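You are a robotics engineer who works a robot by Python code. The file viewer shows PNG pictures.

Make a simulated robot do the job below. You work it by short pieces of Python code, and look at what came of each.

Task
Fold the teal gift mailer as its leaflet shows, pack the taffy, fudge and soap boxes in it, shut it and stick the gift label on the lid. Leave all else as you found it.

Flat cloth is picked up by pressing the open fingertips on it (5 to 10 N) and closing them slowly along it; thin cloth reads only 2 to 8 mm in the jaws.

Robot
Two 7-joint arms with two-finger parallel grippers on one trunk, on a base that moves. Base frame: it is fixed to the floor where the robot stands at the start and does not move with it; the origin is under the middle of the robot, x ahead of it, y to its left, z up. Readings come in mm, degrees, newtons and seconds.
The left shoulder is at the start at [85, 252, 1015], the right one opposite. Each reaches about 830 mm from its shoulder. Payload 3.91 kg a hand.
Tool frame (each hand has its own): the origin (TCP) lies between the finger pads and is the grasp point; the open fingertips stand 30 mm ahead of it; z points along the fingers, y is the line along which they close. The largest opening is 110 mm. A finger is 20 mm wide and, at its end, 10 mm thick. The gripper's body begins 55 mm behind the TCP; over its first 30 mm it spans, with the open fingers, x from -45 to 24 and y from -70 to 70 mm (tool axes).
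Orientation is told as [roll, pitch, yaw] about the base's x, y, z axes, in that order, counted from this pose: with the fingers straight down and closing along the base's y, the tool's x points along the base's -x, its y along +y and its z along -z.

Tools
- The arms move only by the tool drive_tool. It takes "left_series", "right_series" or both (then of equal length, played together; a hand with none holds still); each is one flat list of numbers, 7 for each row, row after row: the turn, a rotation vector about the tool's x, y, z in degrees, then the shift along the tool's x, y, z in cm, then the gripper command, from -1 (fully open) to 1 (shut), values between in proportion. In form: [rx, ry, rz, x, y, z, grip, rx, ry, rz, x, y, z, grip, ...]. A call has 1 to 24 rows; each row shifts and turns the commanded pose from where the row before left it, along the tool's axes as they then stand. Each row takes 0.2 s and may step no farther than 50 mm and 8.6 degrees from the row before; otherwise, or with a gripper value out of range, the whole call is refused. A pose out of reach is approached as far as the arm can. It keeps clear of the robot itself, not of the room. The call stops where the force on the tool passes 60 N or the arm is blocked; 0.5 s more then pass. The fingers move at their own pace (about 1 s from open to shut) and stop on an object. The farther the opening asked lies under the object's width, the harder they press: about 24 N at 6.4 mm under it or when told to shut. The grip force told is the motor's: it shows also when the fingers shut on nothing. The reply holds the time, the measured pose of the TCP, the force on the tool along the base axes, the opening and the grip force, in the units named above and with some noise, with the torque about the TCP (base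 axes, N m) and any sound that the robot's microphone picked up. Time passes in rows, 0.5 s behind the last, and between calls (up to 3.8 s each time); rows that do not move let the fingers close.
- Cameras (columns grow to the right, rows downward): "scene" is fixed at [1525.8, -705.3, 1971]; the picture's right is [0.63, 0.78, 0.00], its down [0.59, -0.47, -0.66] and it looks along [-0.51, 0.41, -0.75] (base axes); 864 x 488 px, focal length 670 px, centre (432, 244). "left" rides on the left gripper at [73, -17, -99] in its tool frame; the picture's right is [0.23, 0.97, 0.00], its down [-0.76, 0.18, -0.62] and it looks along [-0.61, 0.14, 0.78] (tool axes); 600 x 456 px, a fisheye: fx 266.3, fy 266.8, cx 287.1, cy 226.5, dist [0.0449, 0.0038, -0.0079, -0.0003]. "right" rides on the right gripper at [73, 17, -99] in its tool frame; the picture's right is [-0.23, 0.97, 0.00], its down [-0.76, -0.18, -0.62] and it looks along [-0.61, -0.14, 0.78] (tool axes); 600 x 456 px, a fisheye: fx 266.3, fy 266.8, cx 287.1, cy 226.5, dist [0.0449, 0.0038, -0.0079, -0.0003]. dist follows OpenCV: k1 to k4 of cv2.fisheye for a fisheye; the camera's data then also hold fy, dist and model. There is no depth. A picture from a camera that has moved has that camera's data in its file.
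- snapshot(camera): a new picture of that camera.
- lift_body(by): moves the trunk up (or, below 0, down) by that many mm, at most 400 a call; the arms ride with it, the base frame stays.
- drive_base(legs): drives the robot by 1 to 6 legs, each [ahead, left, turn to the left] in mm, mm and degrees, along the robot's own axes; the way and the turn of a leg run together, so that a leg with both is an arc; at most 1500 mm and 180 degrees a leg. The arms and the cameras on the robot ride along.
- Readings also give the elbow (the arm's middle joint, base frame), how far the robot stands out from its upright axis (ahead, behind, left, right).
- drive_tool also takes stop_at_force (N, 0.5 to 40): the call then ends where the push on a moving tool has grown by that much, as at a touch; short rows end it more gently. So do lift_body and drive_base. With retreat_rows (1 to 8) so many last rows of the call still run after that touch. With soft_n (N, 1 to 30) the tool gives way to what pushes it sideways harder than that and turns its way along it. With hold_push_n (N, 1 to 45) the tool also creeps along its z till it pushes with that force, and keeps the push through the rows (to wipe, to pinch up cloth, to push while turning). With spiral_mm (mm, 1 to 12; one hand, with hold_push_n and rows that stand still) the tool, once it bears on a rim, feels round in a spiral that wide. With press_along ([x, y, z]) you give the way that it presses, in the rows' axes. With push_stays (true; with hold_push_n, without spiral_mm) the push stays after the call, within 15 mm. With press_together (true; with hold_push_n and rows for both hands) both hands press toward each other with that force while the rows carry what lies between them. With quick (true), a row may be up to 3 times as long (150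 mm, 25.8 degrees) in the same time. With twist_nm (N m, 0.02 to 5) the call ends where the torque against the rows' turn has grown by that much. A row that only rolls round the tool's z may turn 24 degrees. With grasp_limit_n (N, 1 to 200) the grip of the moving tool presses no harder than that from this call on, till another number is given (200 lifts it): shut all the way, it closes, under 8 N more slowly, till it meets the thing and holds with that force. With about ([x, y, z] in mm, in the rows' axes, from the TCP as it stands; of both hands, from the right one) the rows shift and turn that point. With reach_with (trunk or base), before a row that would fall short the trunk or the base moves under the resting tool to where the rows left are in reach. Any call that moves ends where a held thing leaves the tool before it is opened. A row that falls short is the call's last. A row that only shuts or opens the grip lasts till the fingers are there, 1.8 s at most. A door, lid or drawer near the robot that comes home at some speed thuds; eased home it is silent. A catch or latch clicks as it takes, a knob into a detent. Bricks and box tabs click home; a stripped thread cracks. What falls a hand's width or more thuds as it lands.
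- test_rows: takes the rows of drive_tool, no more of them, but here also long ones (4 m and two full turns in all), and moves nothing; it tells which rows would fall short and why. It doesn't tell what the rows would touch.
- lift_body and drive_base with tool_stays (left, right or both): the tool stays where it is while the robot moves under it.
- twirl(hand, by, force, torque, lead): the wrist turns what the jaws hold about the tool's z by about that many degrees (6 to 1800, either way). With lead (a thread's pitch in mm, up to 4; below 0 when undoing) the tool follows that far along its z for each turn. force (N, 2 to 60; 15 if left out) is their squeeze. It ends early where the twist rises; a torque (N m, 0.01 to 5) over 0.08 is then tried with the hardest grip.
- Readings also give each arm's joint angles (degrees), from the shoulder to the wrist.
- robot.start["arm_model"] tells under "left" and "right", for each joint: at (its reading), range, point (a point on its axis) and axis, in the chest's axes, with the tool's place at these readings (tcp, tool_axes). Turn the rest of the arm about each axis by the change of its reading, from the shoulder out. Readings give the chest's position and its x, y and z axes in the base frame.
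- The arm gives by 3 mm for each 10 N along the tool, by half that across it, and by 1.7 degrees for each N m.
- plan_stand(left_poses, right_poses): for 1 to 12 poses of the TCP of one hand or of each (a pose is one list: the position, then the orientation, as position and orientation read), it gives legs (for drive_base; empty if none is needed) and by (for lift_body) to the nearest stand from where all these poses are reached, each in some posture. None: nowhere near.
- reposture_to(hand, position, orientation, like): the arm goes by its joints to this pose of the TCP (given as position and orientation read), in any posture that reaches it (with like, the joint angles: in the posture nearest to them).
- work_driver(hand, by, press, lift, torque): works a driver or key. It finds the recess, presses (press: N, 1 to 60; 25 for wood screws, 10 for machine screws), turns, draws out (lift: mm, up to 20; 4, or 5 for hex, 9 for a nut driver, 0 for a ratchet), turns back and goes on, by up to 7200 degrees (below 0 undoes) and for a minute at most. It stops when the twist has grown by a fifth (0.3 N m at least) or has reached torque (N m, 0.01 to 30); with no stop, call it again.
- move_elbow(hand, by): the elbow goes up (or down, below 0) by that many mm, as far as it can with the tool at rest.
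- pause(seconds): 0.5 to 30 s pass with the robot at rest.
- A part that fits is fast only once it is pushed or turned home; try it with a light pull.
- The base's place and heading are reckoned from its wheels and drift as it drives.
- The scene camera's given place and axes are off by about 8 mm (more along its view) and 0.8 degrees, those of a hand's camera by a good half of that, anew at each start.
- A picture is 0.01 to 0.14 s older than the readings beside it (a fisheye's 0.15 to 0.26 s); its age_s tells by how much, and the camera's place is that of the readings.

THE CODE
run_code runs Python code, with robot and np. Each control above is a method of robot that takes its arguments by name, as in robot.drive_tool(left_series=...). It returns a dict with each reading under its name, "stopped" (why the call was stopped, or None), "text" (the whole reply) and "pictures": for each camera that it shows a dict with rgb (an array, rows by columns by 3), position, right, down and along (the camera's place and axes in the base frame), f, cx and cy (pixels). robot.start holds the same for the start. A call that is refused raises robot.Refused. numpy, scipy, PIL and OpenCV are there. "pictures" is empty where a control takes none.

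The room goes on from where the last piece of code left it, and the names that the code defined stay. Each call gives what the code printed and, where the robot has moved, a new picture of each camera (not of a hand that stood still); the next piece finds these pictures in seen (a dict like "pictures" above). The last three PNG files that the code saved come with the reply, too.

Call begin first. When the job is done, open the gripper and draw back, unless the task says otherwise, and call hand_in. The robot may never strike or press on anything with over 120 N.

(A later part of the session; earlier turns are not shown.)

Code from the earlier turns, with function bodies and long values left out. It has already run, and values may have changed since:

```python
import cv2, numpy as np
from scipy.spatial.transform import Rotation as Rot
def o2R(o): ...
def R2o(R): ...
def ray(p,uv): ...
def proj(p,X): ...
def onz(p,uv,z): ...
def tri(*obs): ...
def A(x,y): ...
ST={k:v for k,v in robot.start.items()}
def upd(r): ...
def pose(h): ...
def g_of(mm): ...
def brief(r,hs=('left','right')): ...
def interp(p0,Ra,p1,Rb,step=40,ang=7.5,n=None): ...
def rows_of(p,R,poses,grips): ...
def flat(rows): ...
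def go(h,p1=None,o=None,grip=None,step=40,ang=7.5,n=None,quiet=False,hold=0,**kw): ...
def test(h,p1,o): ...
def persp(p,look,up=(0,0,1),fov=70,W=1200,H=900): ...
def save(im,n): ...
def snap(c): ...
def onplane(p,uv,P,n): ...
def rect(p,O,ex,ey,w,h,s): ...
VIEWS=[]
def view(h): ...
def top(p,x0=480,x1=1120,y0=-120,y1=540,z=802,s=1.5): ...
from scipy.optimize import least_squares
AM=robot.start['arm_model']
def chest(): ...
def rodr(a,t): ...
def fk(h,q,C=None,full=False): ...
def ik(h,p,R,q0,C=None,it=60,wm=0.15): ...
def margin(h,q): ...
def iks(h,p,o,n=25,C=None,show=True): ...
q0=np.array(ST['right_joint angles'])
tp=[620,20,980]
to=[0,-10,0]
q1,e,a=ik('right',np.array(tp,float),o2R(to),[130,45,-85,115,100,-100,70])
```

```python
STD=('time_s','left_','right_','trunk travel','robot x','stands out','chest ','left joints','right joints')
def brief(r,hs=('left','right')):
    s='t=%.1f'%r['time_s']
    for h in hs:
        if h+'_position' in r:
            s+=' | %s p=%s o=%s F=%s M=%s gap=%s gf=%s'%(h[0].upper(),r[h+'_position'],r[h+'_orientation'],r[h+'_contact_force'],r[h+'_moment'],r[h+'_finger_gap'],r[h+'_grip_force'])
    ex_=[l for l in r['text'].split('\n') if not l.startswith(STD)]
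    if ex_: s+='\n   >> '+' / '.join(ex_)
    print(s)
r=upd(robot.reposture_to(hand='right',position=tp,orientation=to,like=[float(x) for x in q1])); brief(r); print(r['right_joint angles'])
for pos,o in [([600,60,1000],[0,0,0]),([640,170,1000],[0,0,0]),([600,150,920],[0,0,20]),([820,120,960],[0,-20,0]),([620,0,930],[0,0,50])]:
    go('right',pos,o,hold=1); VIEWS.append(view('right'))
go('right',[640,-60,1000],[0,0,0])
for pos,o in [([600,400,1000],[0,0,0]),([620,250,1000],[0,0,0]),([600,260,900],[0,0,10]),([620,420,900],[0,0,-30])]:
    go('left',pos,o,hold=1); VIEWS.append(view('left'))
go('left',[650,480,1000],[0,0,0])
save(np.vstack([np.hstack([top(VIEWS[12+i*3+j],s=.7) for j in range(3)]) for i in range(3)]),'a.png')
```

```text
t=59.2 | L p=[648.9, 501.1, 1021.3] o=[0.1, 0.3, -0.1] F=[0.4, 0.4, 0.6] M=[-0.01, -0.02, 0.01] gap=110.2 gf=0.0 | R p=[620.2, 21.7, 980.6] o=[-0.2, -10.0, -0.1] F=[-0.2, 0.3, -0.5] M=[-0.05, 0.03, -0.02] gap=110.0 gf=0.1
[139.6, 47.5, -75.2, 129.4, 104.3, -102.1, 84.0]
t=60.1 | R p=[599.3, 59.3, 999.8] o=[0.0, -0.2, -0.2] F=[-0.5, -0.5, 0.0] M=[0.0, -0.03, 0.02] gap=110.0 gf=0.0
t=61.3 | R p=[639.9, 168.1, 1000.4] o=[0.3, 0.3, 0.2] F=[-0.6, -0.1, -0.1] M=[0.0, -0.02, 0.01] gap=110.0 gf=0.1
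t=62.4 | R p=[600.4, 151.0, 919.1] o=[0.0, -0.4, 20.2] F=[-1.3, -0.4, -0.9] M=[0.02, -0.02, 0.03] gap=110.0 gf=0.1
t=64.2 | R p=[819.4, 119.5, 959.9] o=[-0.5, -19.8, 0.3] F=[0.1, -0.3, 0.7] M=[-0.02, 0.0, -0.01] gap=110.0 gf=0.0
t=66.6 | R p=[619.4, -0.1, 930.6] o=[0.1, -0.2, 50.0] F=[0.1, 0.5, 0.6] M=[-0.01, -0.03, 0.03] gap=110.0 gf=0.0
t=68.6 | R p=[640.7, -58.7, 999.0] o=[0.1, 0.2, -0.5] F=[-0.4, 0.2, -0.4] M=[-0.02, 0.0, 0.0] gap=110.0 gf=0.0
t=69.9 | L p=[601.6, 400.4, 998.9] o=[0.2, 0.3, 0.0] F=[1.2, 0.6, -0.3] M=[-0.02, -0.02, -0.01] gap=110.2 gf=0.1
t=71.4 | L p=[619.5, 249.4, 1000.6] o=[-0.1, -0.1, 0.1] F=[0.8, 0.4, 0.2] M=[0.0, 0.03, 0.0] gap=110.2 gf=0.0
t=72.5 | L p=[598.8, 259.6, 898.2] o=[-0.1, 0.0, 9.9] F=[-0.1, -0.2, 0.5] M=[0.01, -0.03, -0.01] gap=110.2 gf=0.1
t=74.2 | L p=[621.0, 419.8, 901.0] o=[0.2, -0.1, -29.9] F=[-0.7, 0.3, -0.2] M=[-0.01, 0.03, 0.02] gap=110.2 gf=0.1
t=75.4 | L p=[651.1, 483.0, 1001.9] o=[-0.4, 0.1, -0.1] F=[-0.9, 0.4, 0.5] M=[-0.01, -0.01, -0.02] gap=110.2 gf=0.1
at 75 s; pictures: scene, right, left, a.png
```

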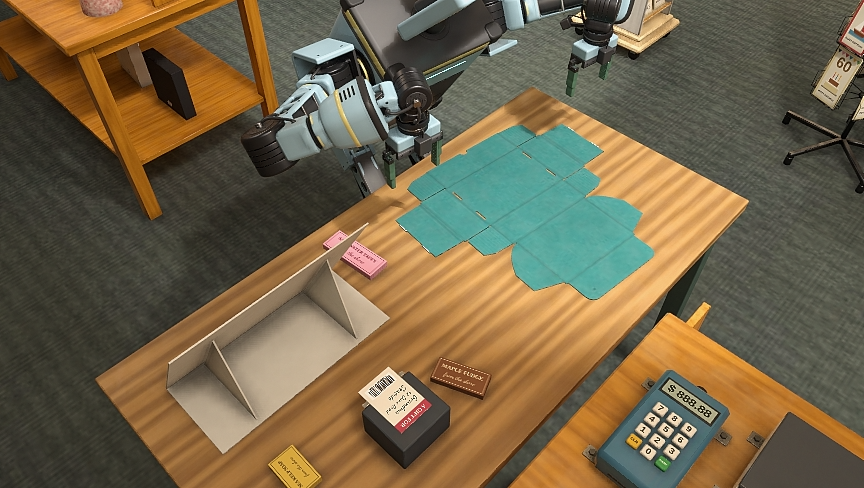

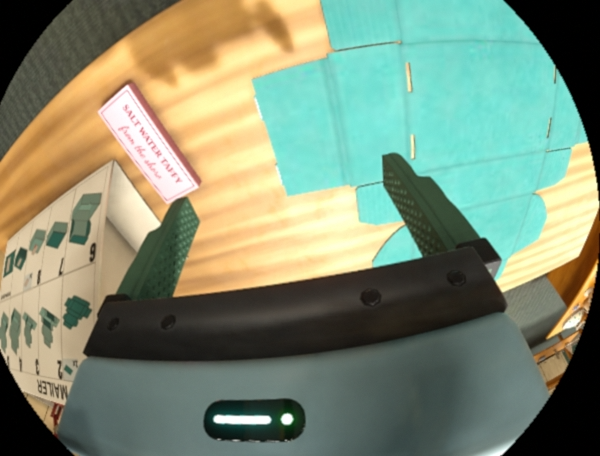

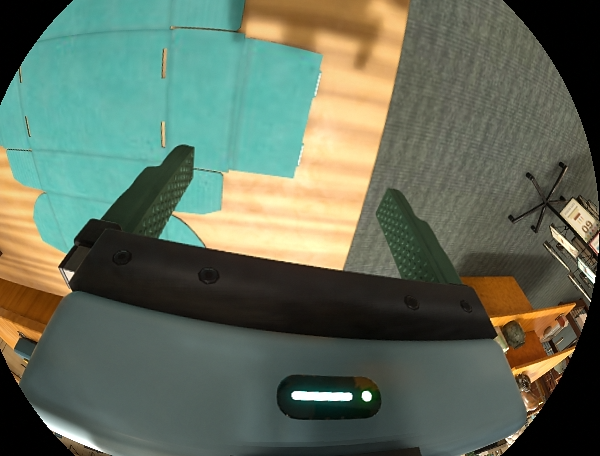

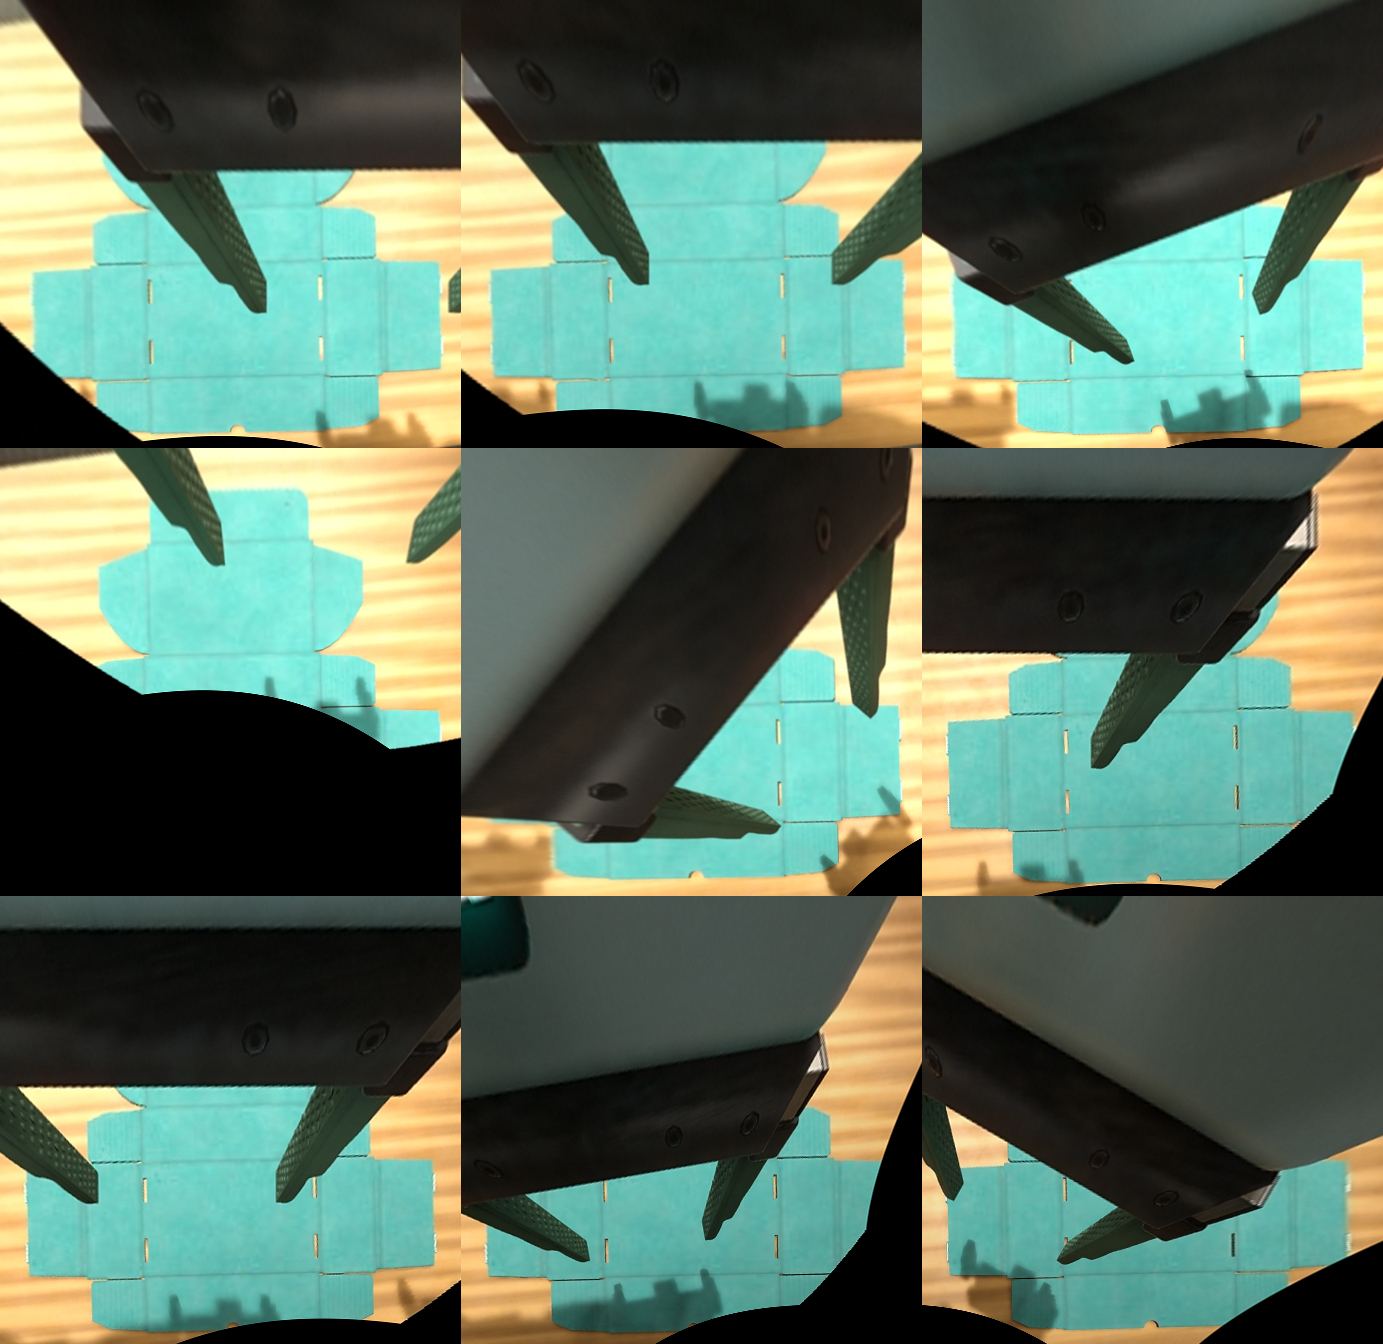

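```python
ZB=802.
def W_(u,v,s=.7): return np.array([1120-v/s,540-u/s,ZB])
feat0={'sl_far':W_(27,1167-896),'sl_near':W_(29,1273-896),'sr_far':W_(433,1161-896),'sr_near':W_(434,1268-896),
'slot_lf':W_(145,1190-896),'slot_ln':W_(146,1249-896),'slot_rf':W_(315,1186-896),'slot_rn':W_(316,1245-896),
'notch':W_(232,428),'ear_fl':W_(94,1318-896),'ear_fr':W_(373,1313-896),'ear_bl':W_(89,225),'ear_br':W_(367,218),
'wing_l':W_(95,124),'wing_r':W_(355,118),'tuck_l':W_(148,52),'tuck_r':W_(298,48),'v_l':W_(135,209),'v_r':W_(318,206),'t_l':W_(143,101),'t_r':W_(303,98)}
def teal(im):
    im=im.astype(np.float32)+5; return np.clip((im[...,1]-im[...,0])/(im[...,1]+im[...,0]),-.08,.15)
def gmask(p):
    m=np.ones(p['rgb'].shape[:2],np.uint8)
    if 'hand' not in p: return m
    m[:]=0; cv2.circle(m,(290,226),300,1,-1)
    if p['hand']=='left': poly=[(0,456),(55,270),(80,215),(100,212),(160,150),(185,138),(202,145),(200,185),(165,235),(395,268),(370,215),(385,182),(405,185),(440,225),(470,282),(500,290),(560,456)]
    else: poly=[(40,456),(95,290),(115,280),(145,225),(180,190),(205,205),(203,240),(182,290),(412,255),(378,185),(378,148),(402,146),(440,175),(485,232),(505,240),(580,456)]
    cv2.fillPoly(m,[np.array(poly,np.int32)],0); m[:3]=0;m[:,:3]=0;m[:,-3:]=0
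    return m
def patch(p,X,hw,s=2):
    O=X+np.array([hw,hw,0]); a=rect(p,O,np.array([0,-1.,0]),np.array([-1.,0,0]),2*hw,2*hw,s)
    q=dict(p); q['rgb']=gmask(p)*255; m=rect(q,O,np.array([0,-1.,0]),np.array([-1.,0,0]),2*hw,2*hw,s)
    return cv2.GaussianBlur(teal(a),(0,0),2.5), m.min()>128
SC=dict(seen['scene'])
OBS=[]
for fn,X in feat0.items():
    cands=[(np.linalg.norm(p['position']-X)**2/(p['position'][2]-ZB),i) for i,p in enumerate(VIEWS) if p['hand']=='left' and patch(p,X,20)[1]]
    if not cands: print('no',fn); continue
    i0=min(cands)[1]; T,_=patch(VIEWS[i0],X,18)
    n=0
    for i,p in enumerate(VIEWS+[SC]):
        hw=34 if i<len(VIEWS) else 44
        I,_=patch(p,X,hw); res=cv2.matchTemplate(I,T,cv2.TM_CCOEFF_NORMED); _,mx,_,(u,v)=cv2.minMaxLoc(res)
        Y=X+np.array([(hw-18)-v/2,(hw-18)-u/2,0])
        if mx>(0.93 if 'slot' not in fn else .75) and patch(p,Y,18)[1] and np.linalg.norm(p['position']-Y)<(480 if i<len(VIEWS) else 9999):
            OBS.append((fn,i,proj(p,Y)[0])); n+=1
    print(fn,n,end='; ')
def corr(p,c):
    q=dict(p); M=np.c_[p['right'],p['down'],p['along']]
    q['position']=p['position']+M@c[:3]; M2=M@Rot.from_rotvec(np.radians(c[3:6])).as_matrix()
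    q['right'],q['down'],q['along']=M2.T; return q
names=sorted({o[0] for o in OBS}); ALLV=VIEWS+[SC]
def resid(x):
    cs={'left':x[:6],'right':x[6:12],'scene':x[12:18]}; Xs=x[18:].reshape(-1,2)
    cv=[corr(p,cs[p.get('hand','scene')]) for p in ALLV]
    r=[proj(cv[i],np.r_[Xs[names.index(fn)],ZB])[0]-uv for fn,i,uv in OBS]
    return np.r_[np.ravel(r),x[:3]/4,x[3:6]/.5,x[6:9]/4,x[9:12]/.5,x[12:15]/12,x[15:18]/.8]
x0=np.r_[np.zeros(18),np.ravel([feat0[n][:2] for n in names])]
print('\nbefore',np.sqrt(np.mean(resid(x0)[:-18]**2)))
sol=least_squares(resid,x0,loss='soft_l1',f_scale=1.0)
rr=resid(sol.x)[:-18]; print('after',np.sqrt(np.mean(rr**2)),np.median(np.abs(rr)))
CAL={'left':sol.x[:6],'right':sol.x[6:12],'scene':sol.x[12:18]}
print({k:np.round(v,2).tolist() for k,v in CAL.items()})
for n,X in zip(names,sol.x[18:].reshape(-1,2)): print(n,X)
```

```text
sl_far 6; sl_near 8; sr_far 12; sr_near 2; slot_lf 11; slot_ln 9; slot_rf 15; slot_rn 12; notch 6; ear_fl 5; no ear_fr
ear_bl 10; ear_br 11; wing_l 7; wing_r 8; tuck_l 3; no tuck_r
v_l 12; v_r 11; t_l 6; t_r 8; 
before 4.522816453503622
after 1.4914191493557754 0.4285132812864134
{'left': [-1.4, 3.58, -1.6, 0.17, -0.24, 0.15], 'right': [2.14, 0.26, -0.13, 0.35, 0.43, 0.09], 'scene': [-4.53, -1.7, -8.78, 0.44, -0.15, -0.14]}
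ear_bl [800.  410.6]
ear_br [809.7  10.3]
ear_fl [517.7 405.3]
notch [506.4 202.1]
sl_far [735.6 501.3]
sl_near [582.  497.5]
slot_lf [704.9 332.8]
slot_ln [619.8 332.7]
slot_rf [706.6  82.3]
slot_rn [624.3  84.9]
sr_far [744.  -83.1]
sr_near [585.7 -91.7]
t_l [978.5 334.1]
t_r [981.7 101.7]
tuck_l [1048.8  326.2]
v_l [822.5 347.1]
v_r [827.1  80.5]
wing_l [945.6 403.2]
wing_r [952.9  27. ]
at 75 s; pictures: none, as the robot has not moved
```

```python
def view(h):
    p=dict(robot.snapshot(camera=h)['pictures'][h]); p=corr(p,CAL[h])
    if h!='scene': p['hand']=h; p['tp'],p['tR']=pose(h)
    return p
def cs(h):
    p=corr(dict(seen[h]),CAL[h])
    if h!='scene': p['hand']=h
    return p
CV=[corr(p,CAL[p['hand']]) for p in VIEWS]
def grid(im,x0,x1,y0,y1,s,step=50):
    im=im.copy()
    for x in range(int(np.ceil(x0/step)*step),int(x1),step):
        v=int((x1-x)*s); cv2.putText(im,str(x),(2,v-2),0,.45,(0,0,160),1)
        for y in range(int(np.ceil(y0/step)*step),int(y1),step):
            u=int((y1-y)*s); cv2.drawMarker(im,(u,v),(255,0,0),0,7,1)
    for y in range(int(np.ceil(y0/step)*step),int(y1),step): cv2.putText(im,str(y),(int((y1-y)*s)+2,12),0,.45,(0,0,160),1)
    return im
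def mosaic(vs,x0,x1,y0,y1,s,z=ZB):
    acc=0;wt=0
    X,Y=np.meshgrid(x1-np.arange(int((x1-x0)*s))/s,y1-np.arange(int((y1-y0)*s))/s,indexing='ij')
    for p in vs:
        a=top(p,x0,x1,y0,y1,z,s).astype(np.float32); q=dict(p);q['rgb']=gmask(p)*255
        m=(top(q,x0,x1,y0,y1,z,s)>250).astype(np.uint8); m=np.minimum(cv2.distanceTransform(m,cv2.DIST_L2,3)/30,1)
        d2=(X-p['position'][0])**2+(Y-p['position'][1])**2+(z-p['position'][2])**2
        w=m*(1e5/d2)**5; acc=acc+a*w[...,None]; wt=wt+w
    return (acc/np.maximum(wt,1e-9)[...,None]).astype(np.uint8)
M=mosaic([p for p in CV if p['hand']=='left'],480,1100,-120,530,2)
save(grid(M,480,1100,-120,530,2),'a.png')
```

```text
at 75 s; pictures: a.png
```

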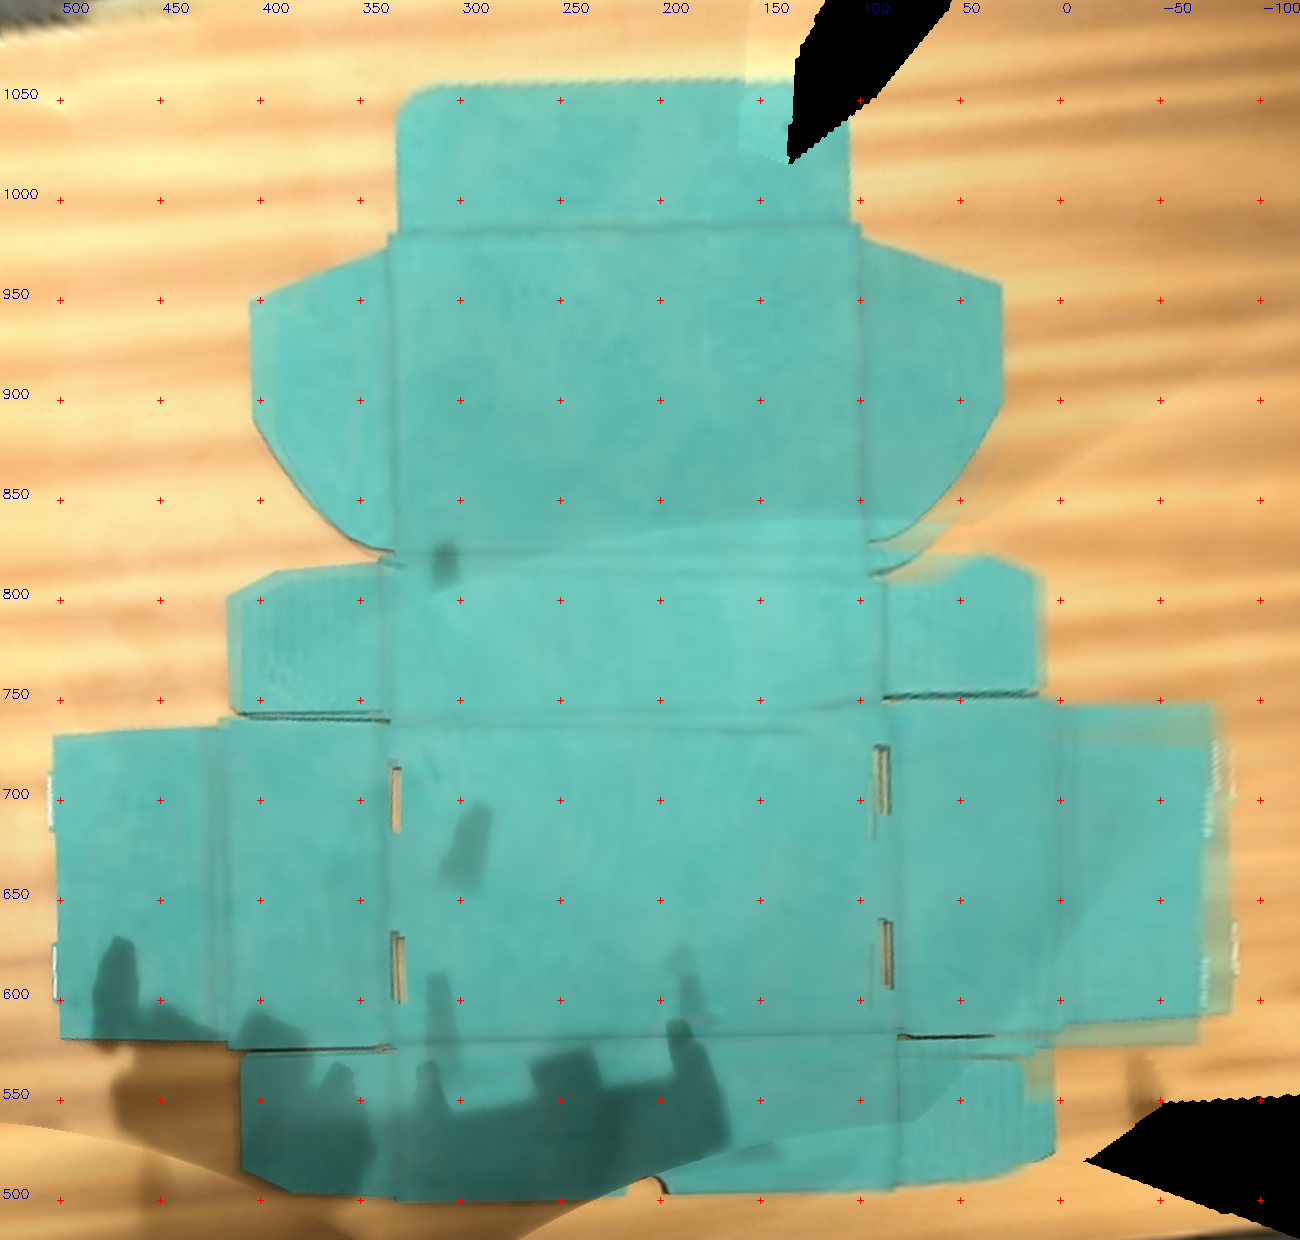

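```python
rr=resid(sol.x)[:-18].reshape(-1,2)
for i in range(len(ALLV)):
    e=[np.linalg.norm(r) for r,o in zip(rr,OBS) if o[1]==i]
    print(i,ALLV[i].get('hand'),len(e),np.round(np.median(e),1) if e else None,end=' | ')
bad=[i for i in range(len(VIEWS)) if np.median([np.linalg.norm(r) for r,o in zip(rr,OBS) if o[1]==i] or [0])>2]
print(bad)
OBS=[o for r,o in zip(rr,OBS) if o[1] not in bad and np.linalg.norm(r)<4]
sol=least_squares(resid,sol.x,loss='soft_l1',f_scale=1.0)
rr=resid(sol.x)[:-18]; print('after',np.sqrt(np.mean(rr**2)),np.median(np.abs(rr)))
CAL={'left':sol.x[:6],'right':sol.x[6:12],'scene':sol.x[12:18]}
print({k:np.round(v,2).tolist() for k,v in CAL.items()})
CV=[corr(p,CAL[p['hand']]) for i,p in enumerate(VIEWS) if i not in bad]
M=mosaic([p for p in CV if p['hand']=='left'],480,1100,-120,530,2)
save(grid(M,480,1100,-120,530,2),'a.png')
M=mosaic([p for p in CV if p['hand']=='right'],480,1100,-120,530,2)
save(grid(M,480,1100,-120,530,2),'b.png')
```

```text
0 left 7 0.4 | 1 left 7 0.5 | 2 left 8 7.1 | 3 left 7 0.7 | 4 left 9 0.7 | 5 left 9 3.1 | 6 right 7 0.9 | 7 right 8 0.4 | 8 right 9 0.7 | 9 right 9 1.4 | 10 right 9 0.6 | 11 right 5 0.6 | 12 right 6 0.4 | 13 right 5 2.0 | 14 right 5 0.6 | 15 right 8 0.5 | 16 right 4 1.1 | 17 left 7 0.9 | 18 left 7 0.8 | 19 left 5 1.2 | 20 left 2 1.0 | 21 None 19 0.4 | [2, 5]
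after 0.5868837712680316 0.334696296188973
{'left': [-1.72, 2.55, -1.49, 0.03, -0.18, 0.07], 'right': [1.94, 0.28, -0.2, 0.32, 0.42, 0.1], 'scene': [-6.58, -2.03, -10.26, 0.39, -0.08, -0.25]}
at 75 s; pictures: a.png, b.png
```

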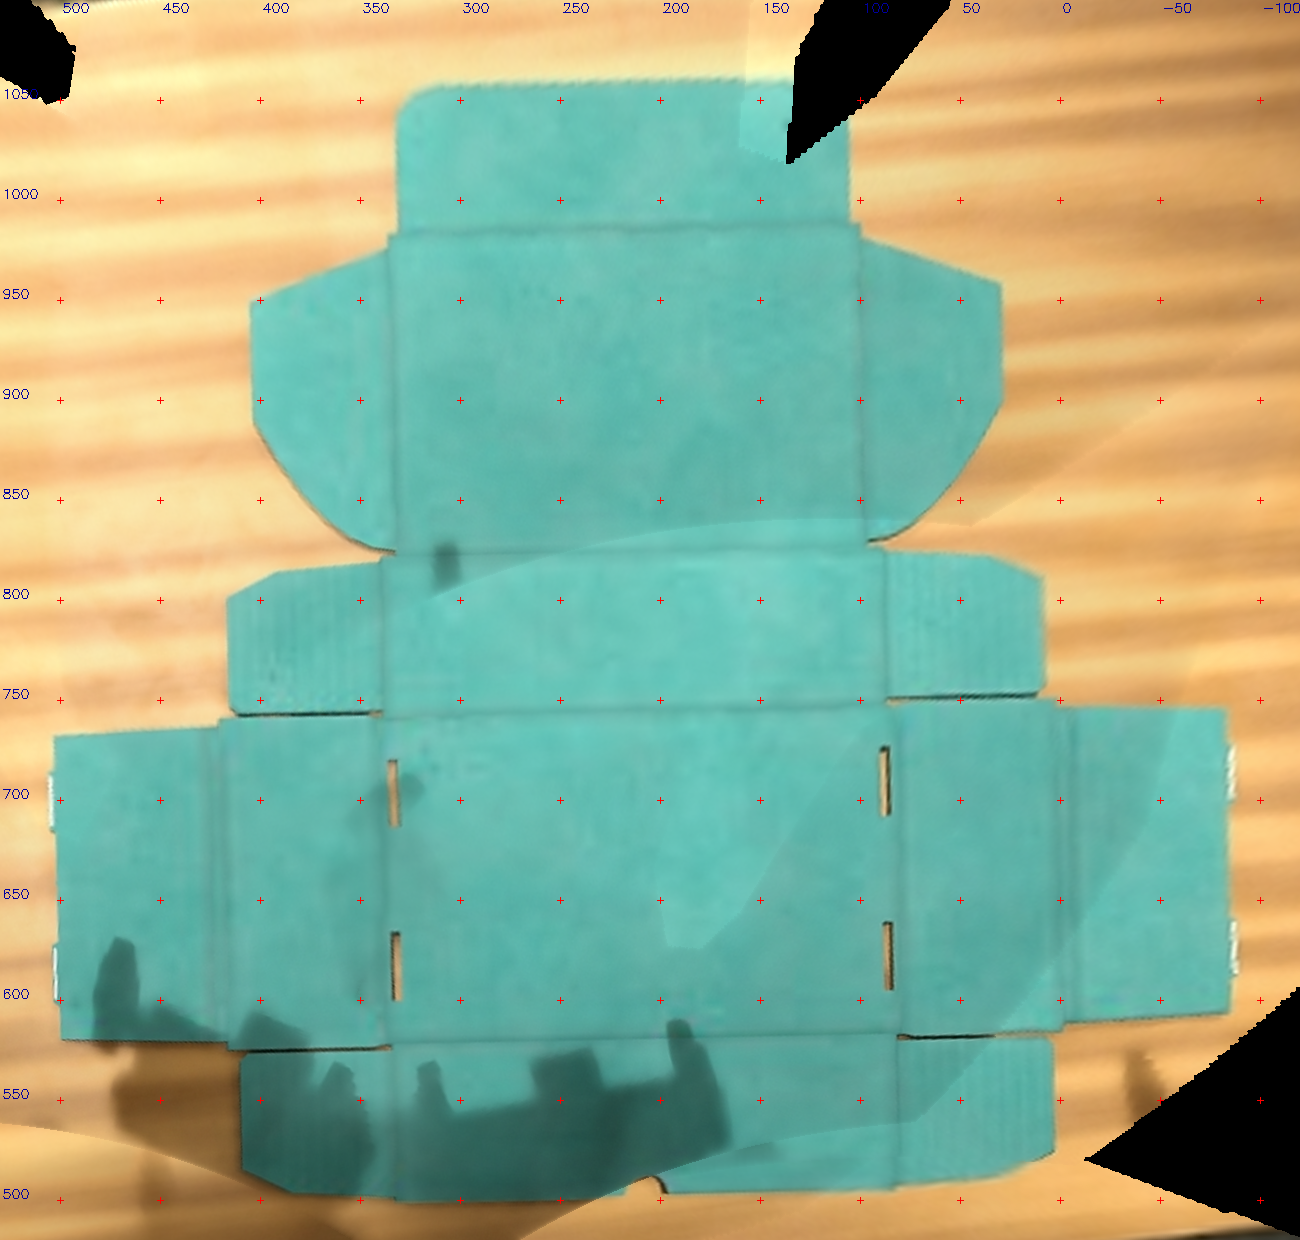

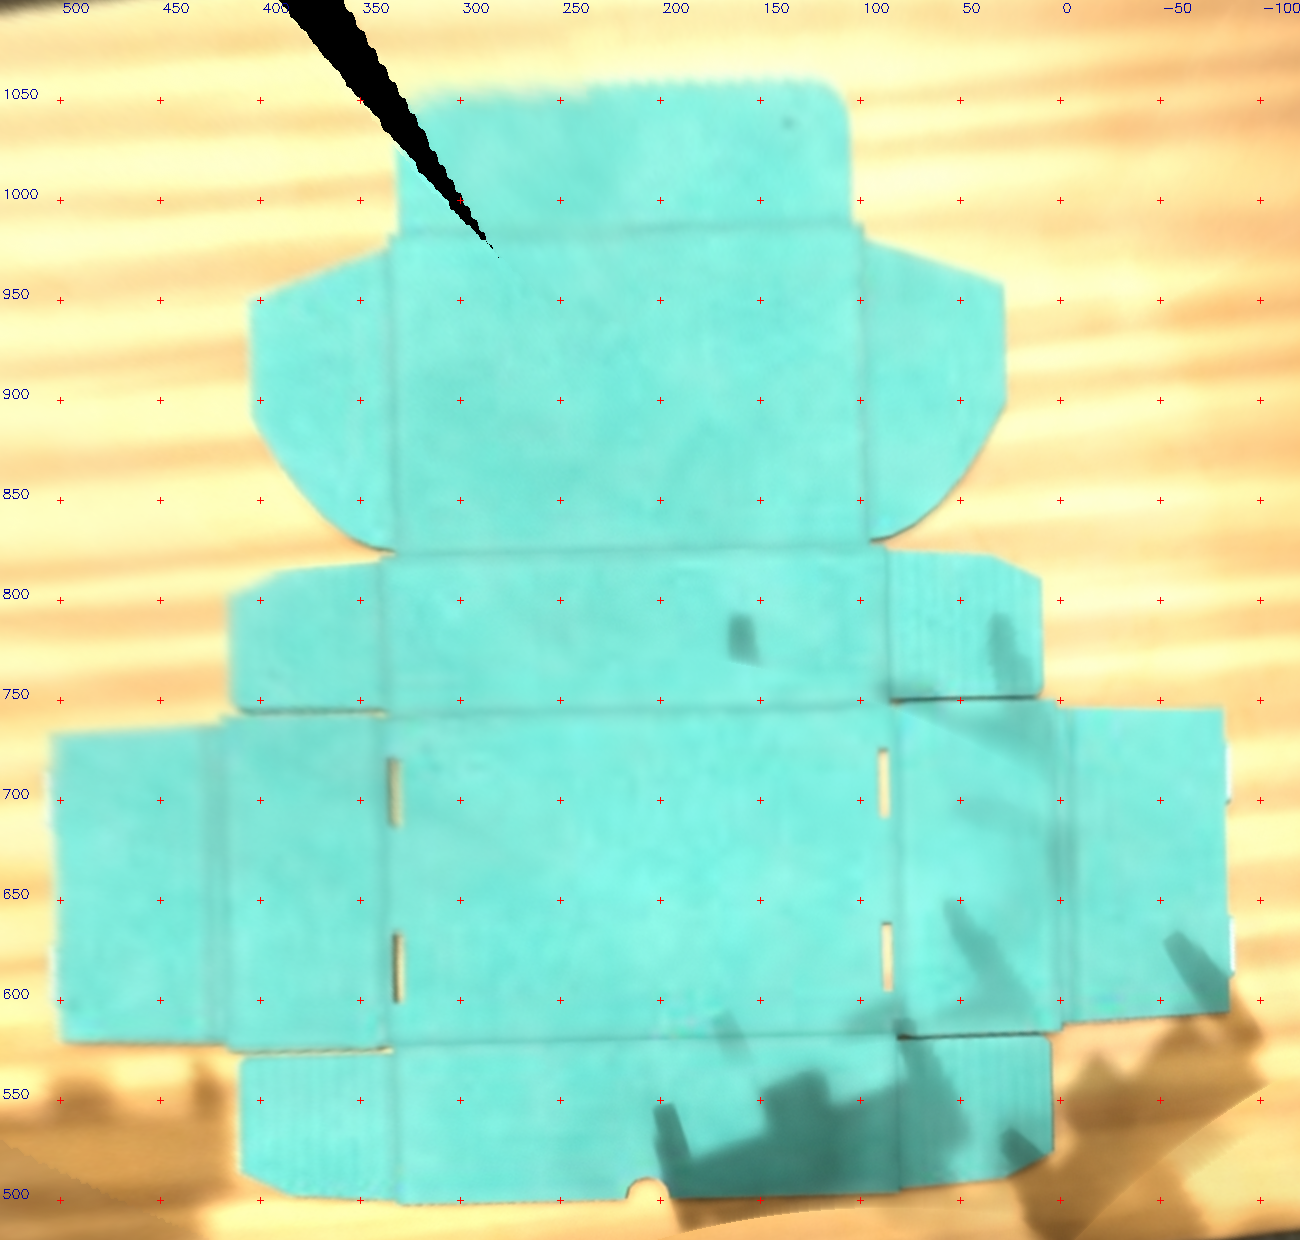

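```python
go('right',[660,130,900],[0,0,0],grip=40)
go('left',[660,330,930],[0,-35,-60],hold=2)
robot.pause(seconds=.5)
p=view('left'); tp_,tR_=pose('right')
def side(p,tp_,ax,s=4):
    return rect(p,tp_+ax*-150+np.array([0,0,220.]),ax,np.array([0,0,-1.]),300,270,s)
save(side(p,tp_+np.array([0,25,0]),np.array([1.,0,0])),'a.png')
```

```text
t=77.0 | R p=[660.3, 128.9, 898.2] o=[-0.4, 0.2, 0.0] F=[-0.2, 0.2, -0.3] M=[0.07, 0.0, 0.03] gap=40.2 gf=0.0
t=79.6 | L p=[661.1, 327.3, 928.4] o=[0.1, -34.8, -59.9] F=[1.2, 0.4, -0.3] M=[0.01, -0.01, -0.06] gap=110.2 gf=0.0
at 80 s; pictures: scene, right, left, a.png
```

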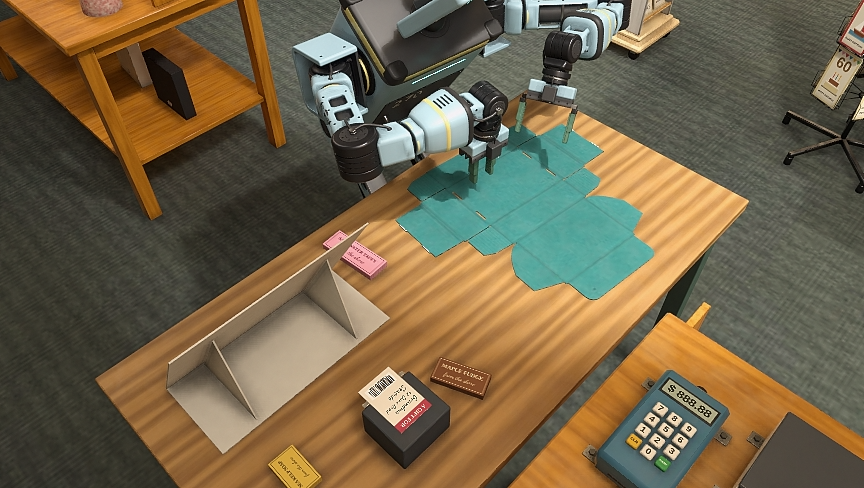

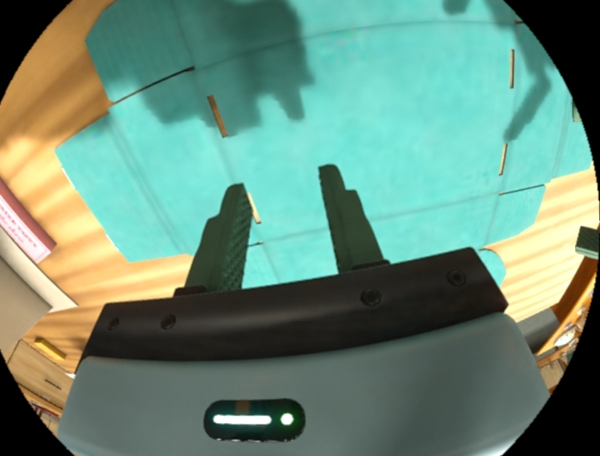

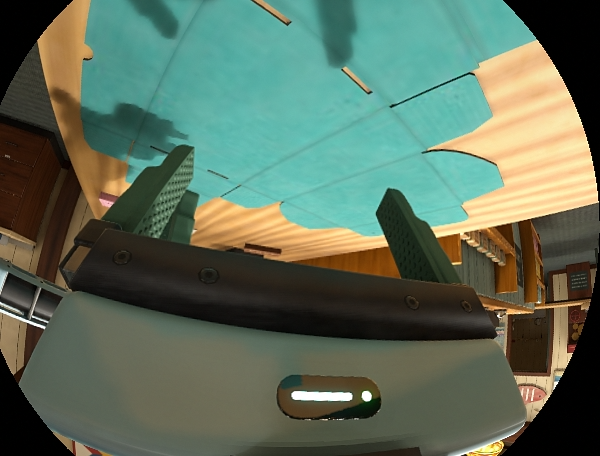

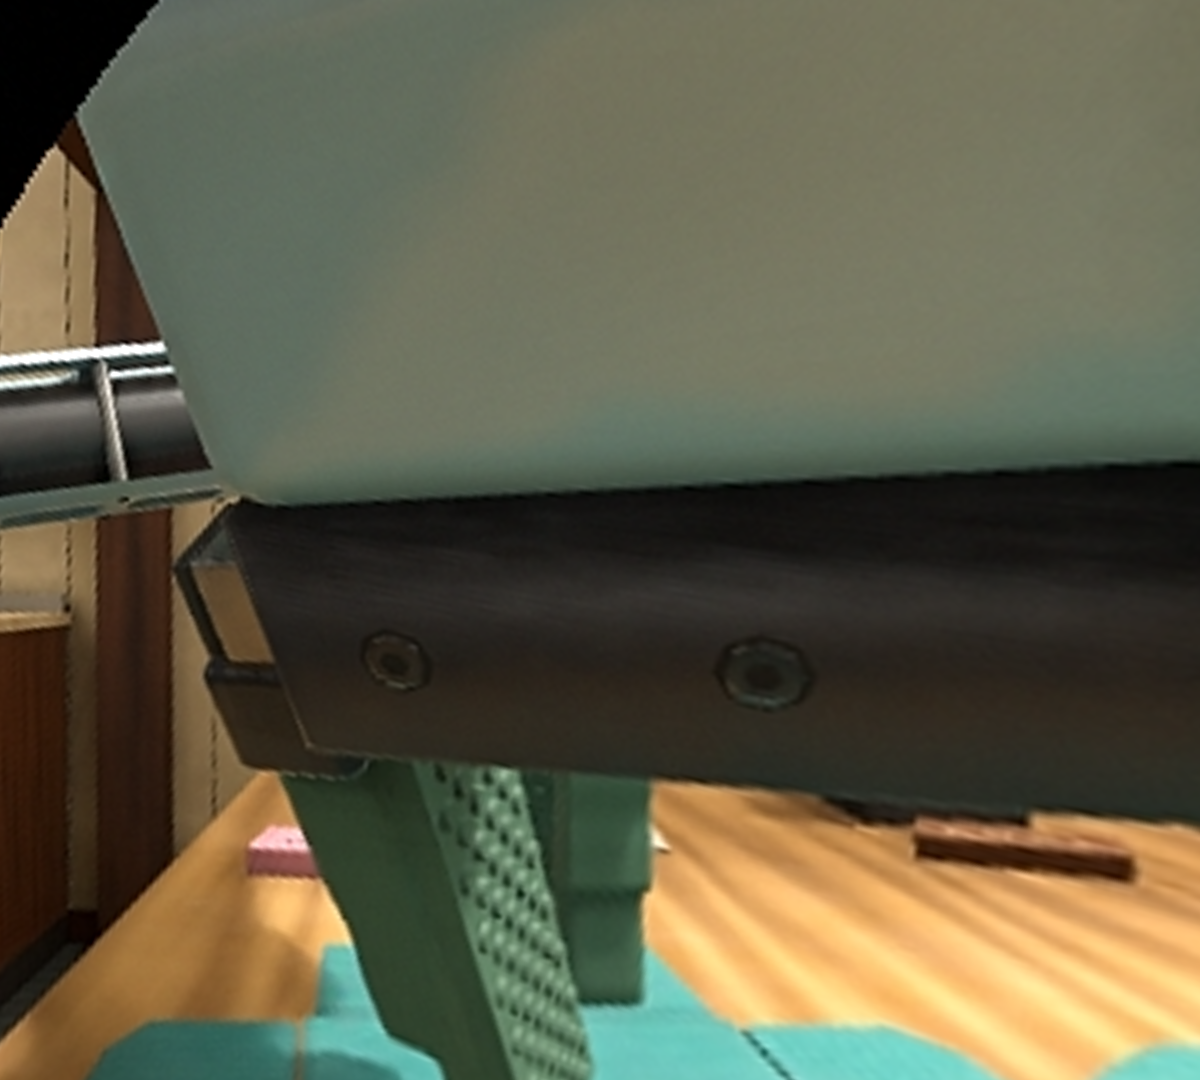

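```python
go('right',[660,110,940],[0,0,0])
print(test('left',[700,270,1050],[0,-65,-75]))
r=go('left',[700,290,1050],[0,-65,-75],hold=2); print(r['left_joint angles'])
robot.pause(seconds=.5)
p=view('left'); tp_,tR_=pose('right')
save(side(p,tp_+np.array([0,25,0]),np.array([1.,0,0])),'a.png')
go('right',[660,100,940],[0,0,90],hold=2)
robot.pause(seconds=.5)
p=view('left'); tp_,tR_=pose('right')
save(side(p,tp_+np.array([0,10,0]),np.array([1.,0,0])),'b.png')
```

```text
t=81.1 | R p=[658.7, 111.5, 941.2] o=[0.0, 0.0, 0.0] F=[0.2, -0.5, -0.6] M=[-0.02, 0.0, -0.03] gap=40.2 gf=0.1
left hand would fall short: row 1 (row 1: joint 7 at its end (1 is at the shoulder); short by 55.0 mm and 13.0 degrees; another posture of the arm reaches the last pose; with reach_with the robot looks for a place from which the rows are in reach)
t=82.7 | L p=[682.4, 309.9, 993.0] o=[-1.3, -50.9, -66.2] F=[-0.5, -0.3, -0.6] M=[-0.03, 0.0, -0.01] gap=110.2 gf=0.2
   >> left hand out of reach, approached as far as the arm can: row 3 (row 3: joint 7 at its end (1 is at the shoulder); short by 9.0 mm and 2.0 degrees)
[106.6, 50.1, -49.1, 127.5, -88.7, 67.5, -172.2]
t=86.2 | R p=[659.1, 98.9, 941.1] o=[-0.3, -0.3, 90.1] F=[-0.5, 0.8, 1.1] M=[0.01, 0.04, -0.03] gap=40.2 gf=0.1
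at 87 s; pictures: scene, right, left, a.png, b.png
```

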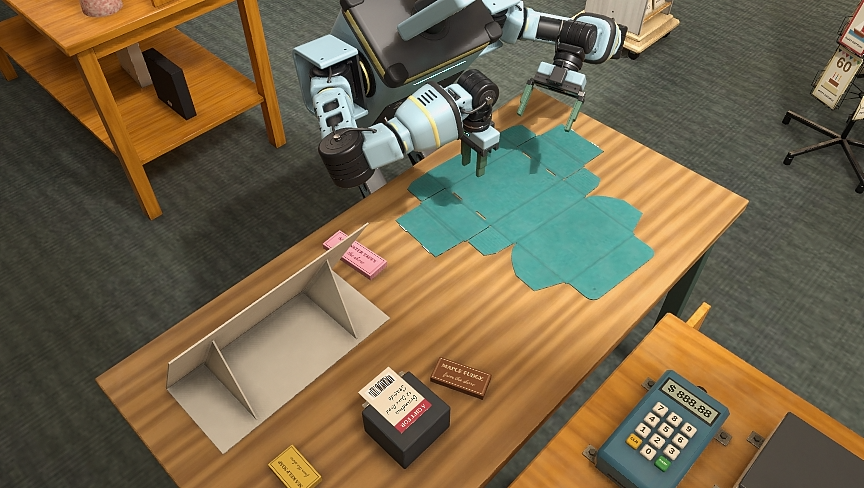

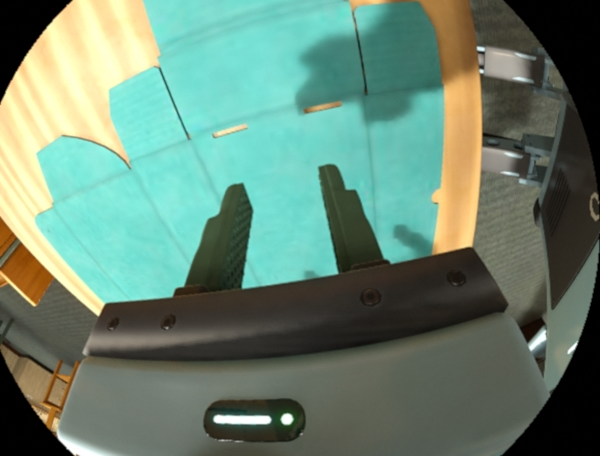

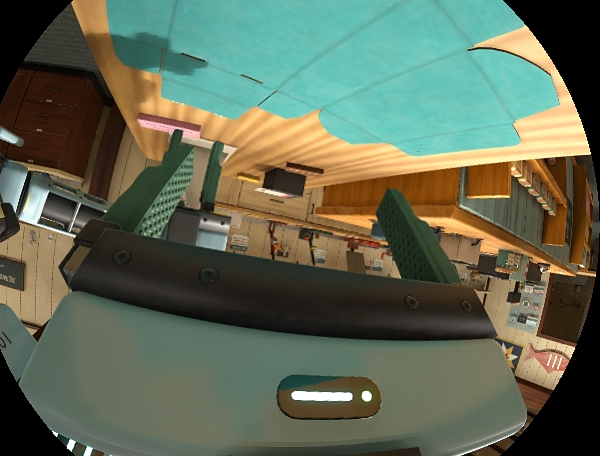

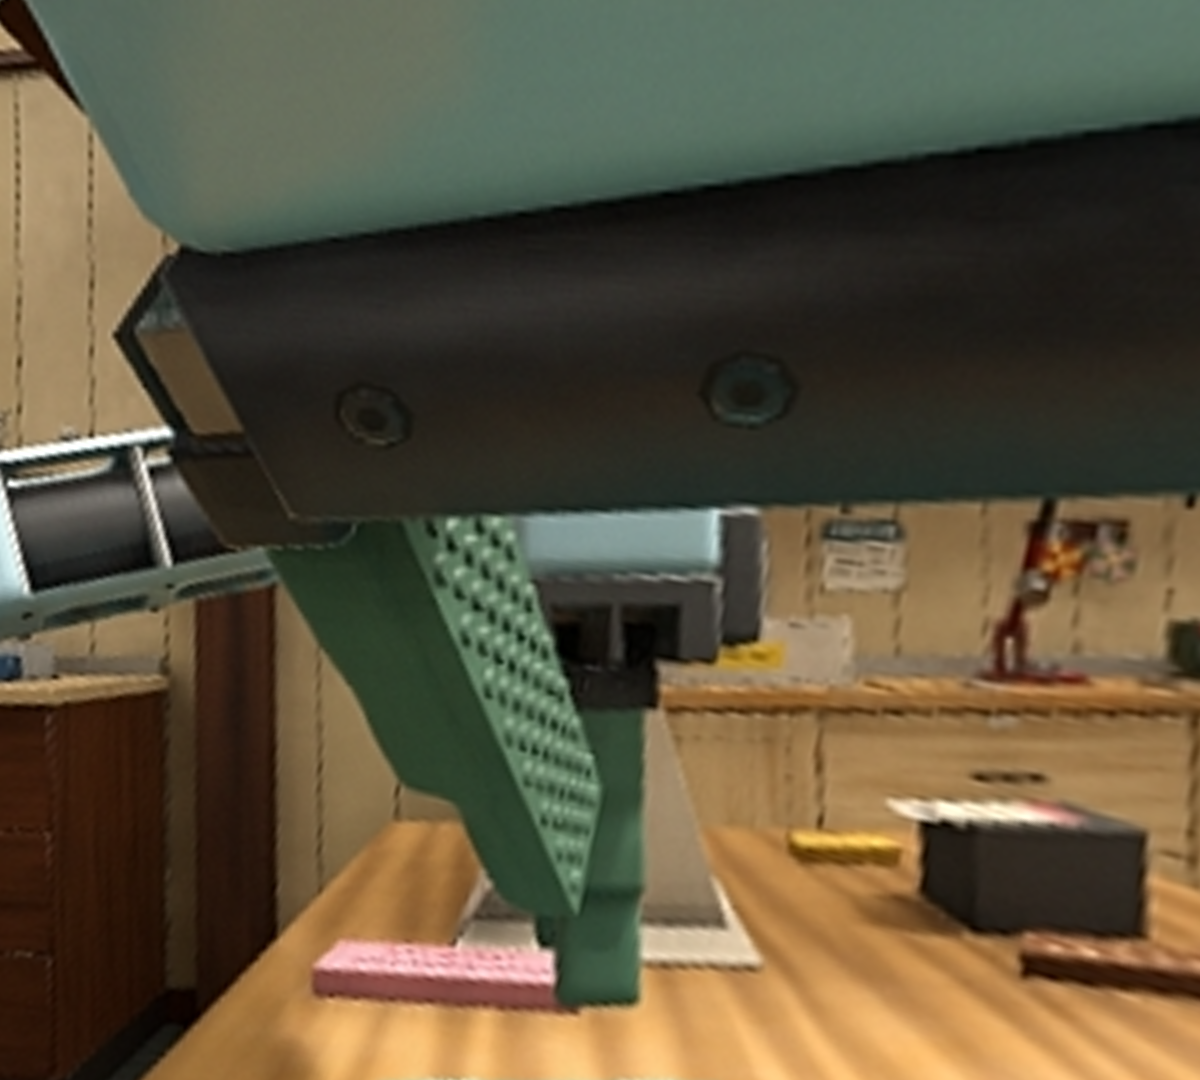

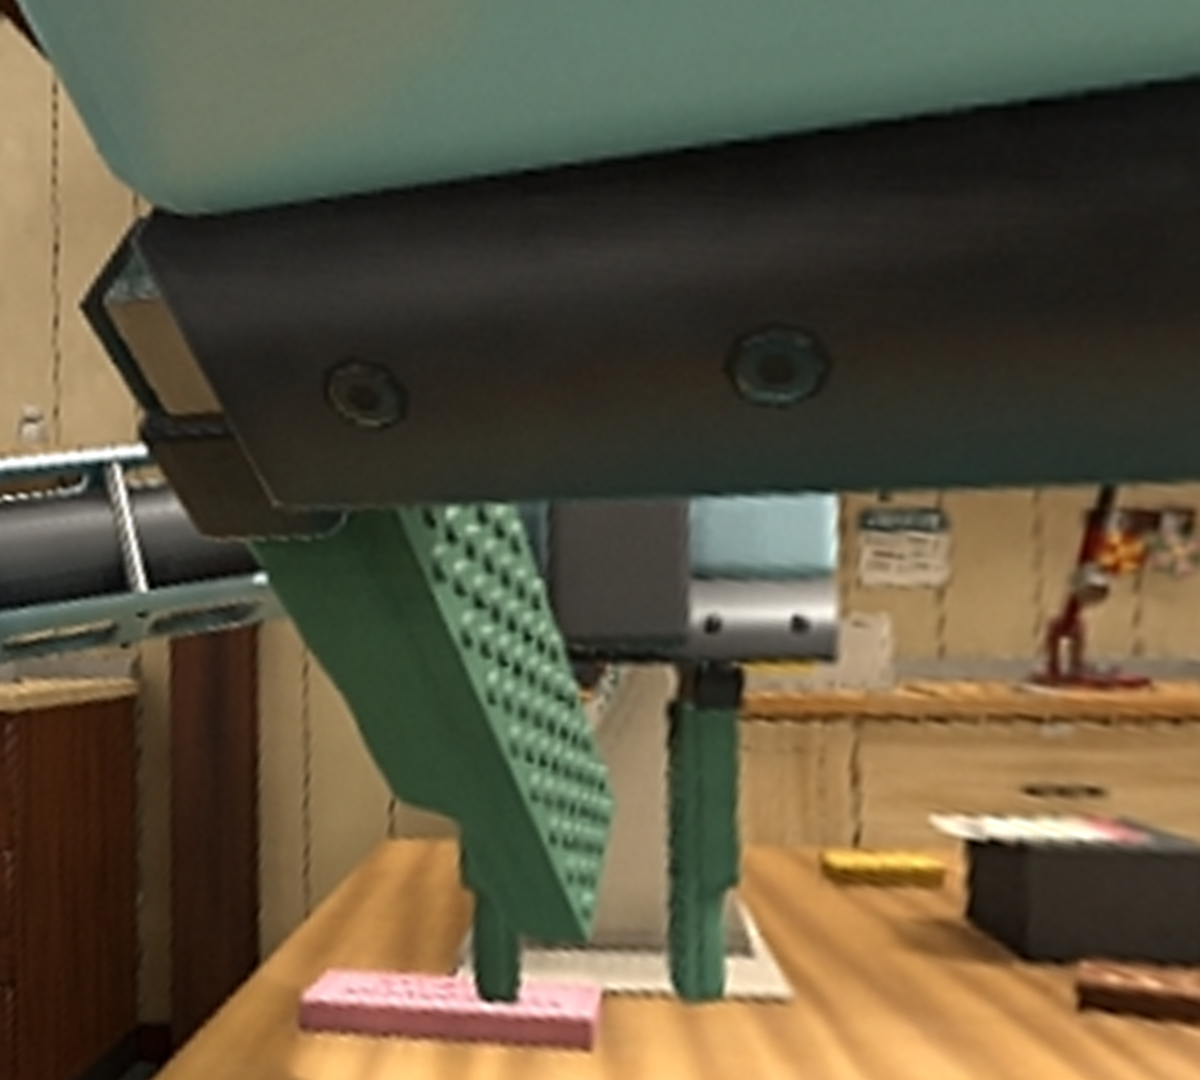

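```python
go('right',[660,-20,1000],[0,0,30])
r=go('left',[700,420,1050],[0,-40,-40]); 
q0=np.array(r['left_joint angles']); print(q0)
tp=[700,420,1050];to=[0,-40,-40]
q1,e,a=ik('left',np.array(tp,float),o2R(to),q0*[1,1,1,1,1,-1,1]+[0,0,0,0,180,0,180]);print(q1,e,a)
for s in np.linspace(0,1,9):
    p,R,pts,_=fk('left',q0+(q1-q0)*s,full=True);print(p.round(0),R2o(R).round(0),pts[3].round(0))
```

```text
t=88.8 | R p=[662.9, -18.9, 1000.8] o=[-0.2, 0.3, 29.8] F=[0.6, -0.8, 0.3] M=[-0.01, 0.01, 0.02] gap=40.2 gf=0.1
t=90.7 | L p=[700.2, 419.8, 1048.2] o=[-0.4, -40.0, -39.6] F=[-0.3, -1.0, 1.1] M=[0.03, 0.0, -0.03] gap=110.2 gf=0.1
[ 119.7   57.8  -46.6  123.3  -87.5   87.6 -154.6]
[125.6  60.1 -53.9 123.5  94.1 -83.8  25.3] 1.1368683772161603e-13 9.81220057149639e-15
[ 700.  420. 1049.] [ -1. -40. -40.] [ 498.  726. 1017.]
[ 650.  346. 1091.] [-50. -31.  -8.] [ 497.  727. 1019.]
[ 611.  311. 1166.] [-81.   3.   2.] [ 496.  728. 1021.]
[ 613.  316. 1246.] [-111.   42.  -13.] [ 495.  729. 1023.]
[ 657.  343. 1293.] [171.  59. -83.] [ 493.  730. 1025.]
[ 720.  374. 1284.] [ 121.   24. -124.] [ 492.  731. 1027.]
[ 764.  395. 1221.] [  98.  -19. -126.] [ 491.  731. 1030.]
[ 759.  406. 1130.] [ 57. -51. -94.] [ 489.  732. 1032.]
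[ 700.  420. 1050.] [ -0. -40. -40.] [ 488.  733. 1034.]
at 91 s; pictures: scene, right, left
```

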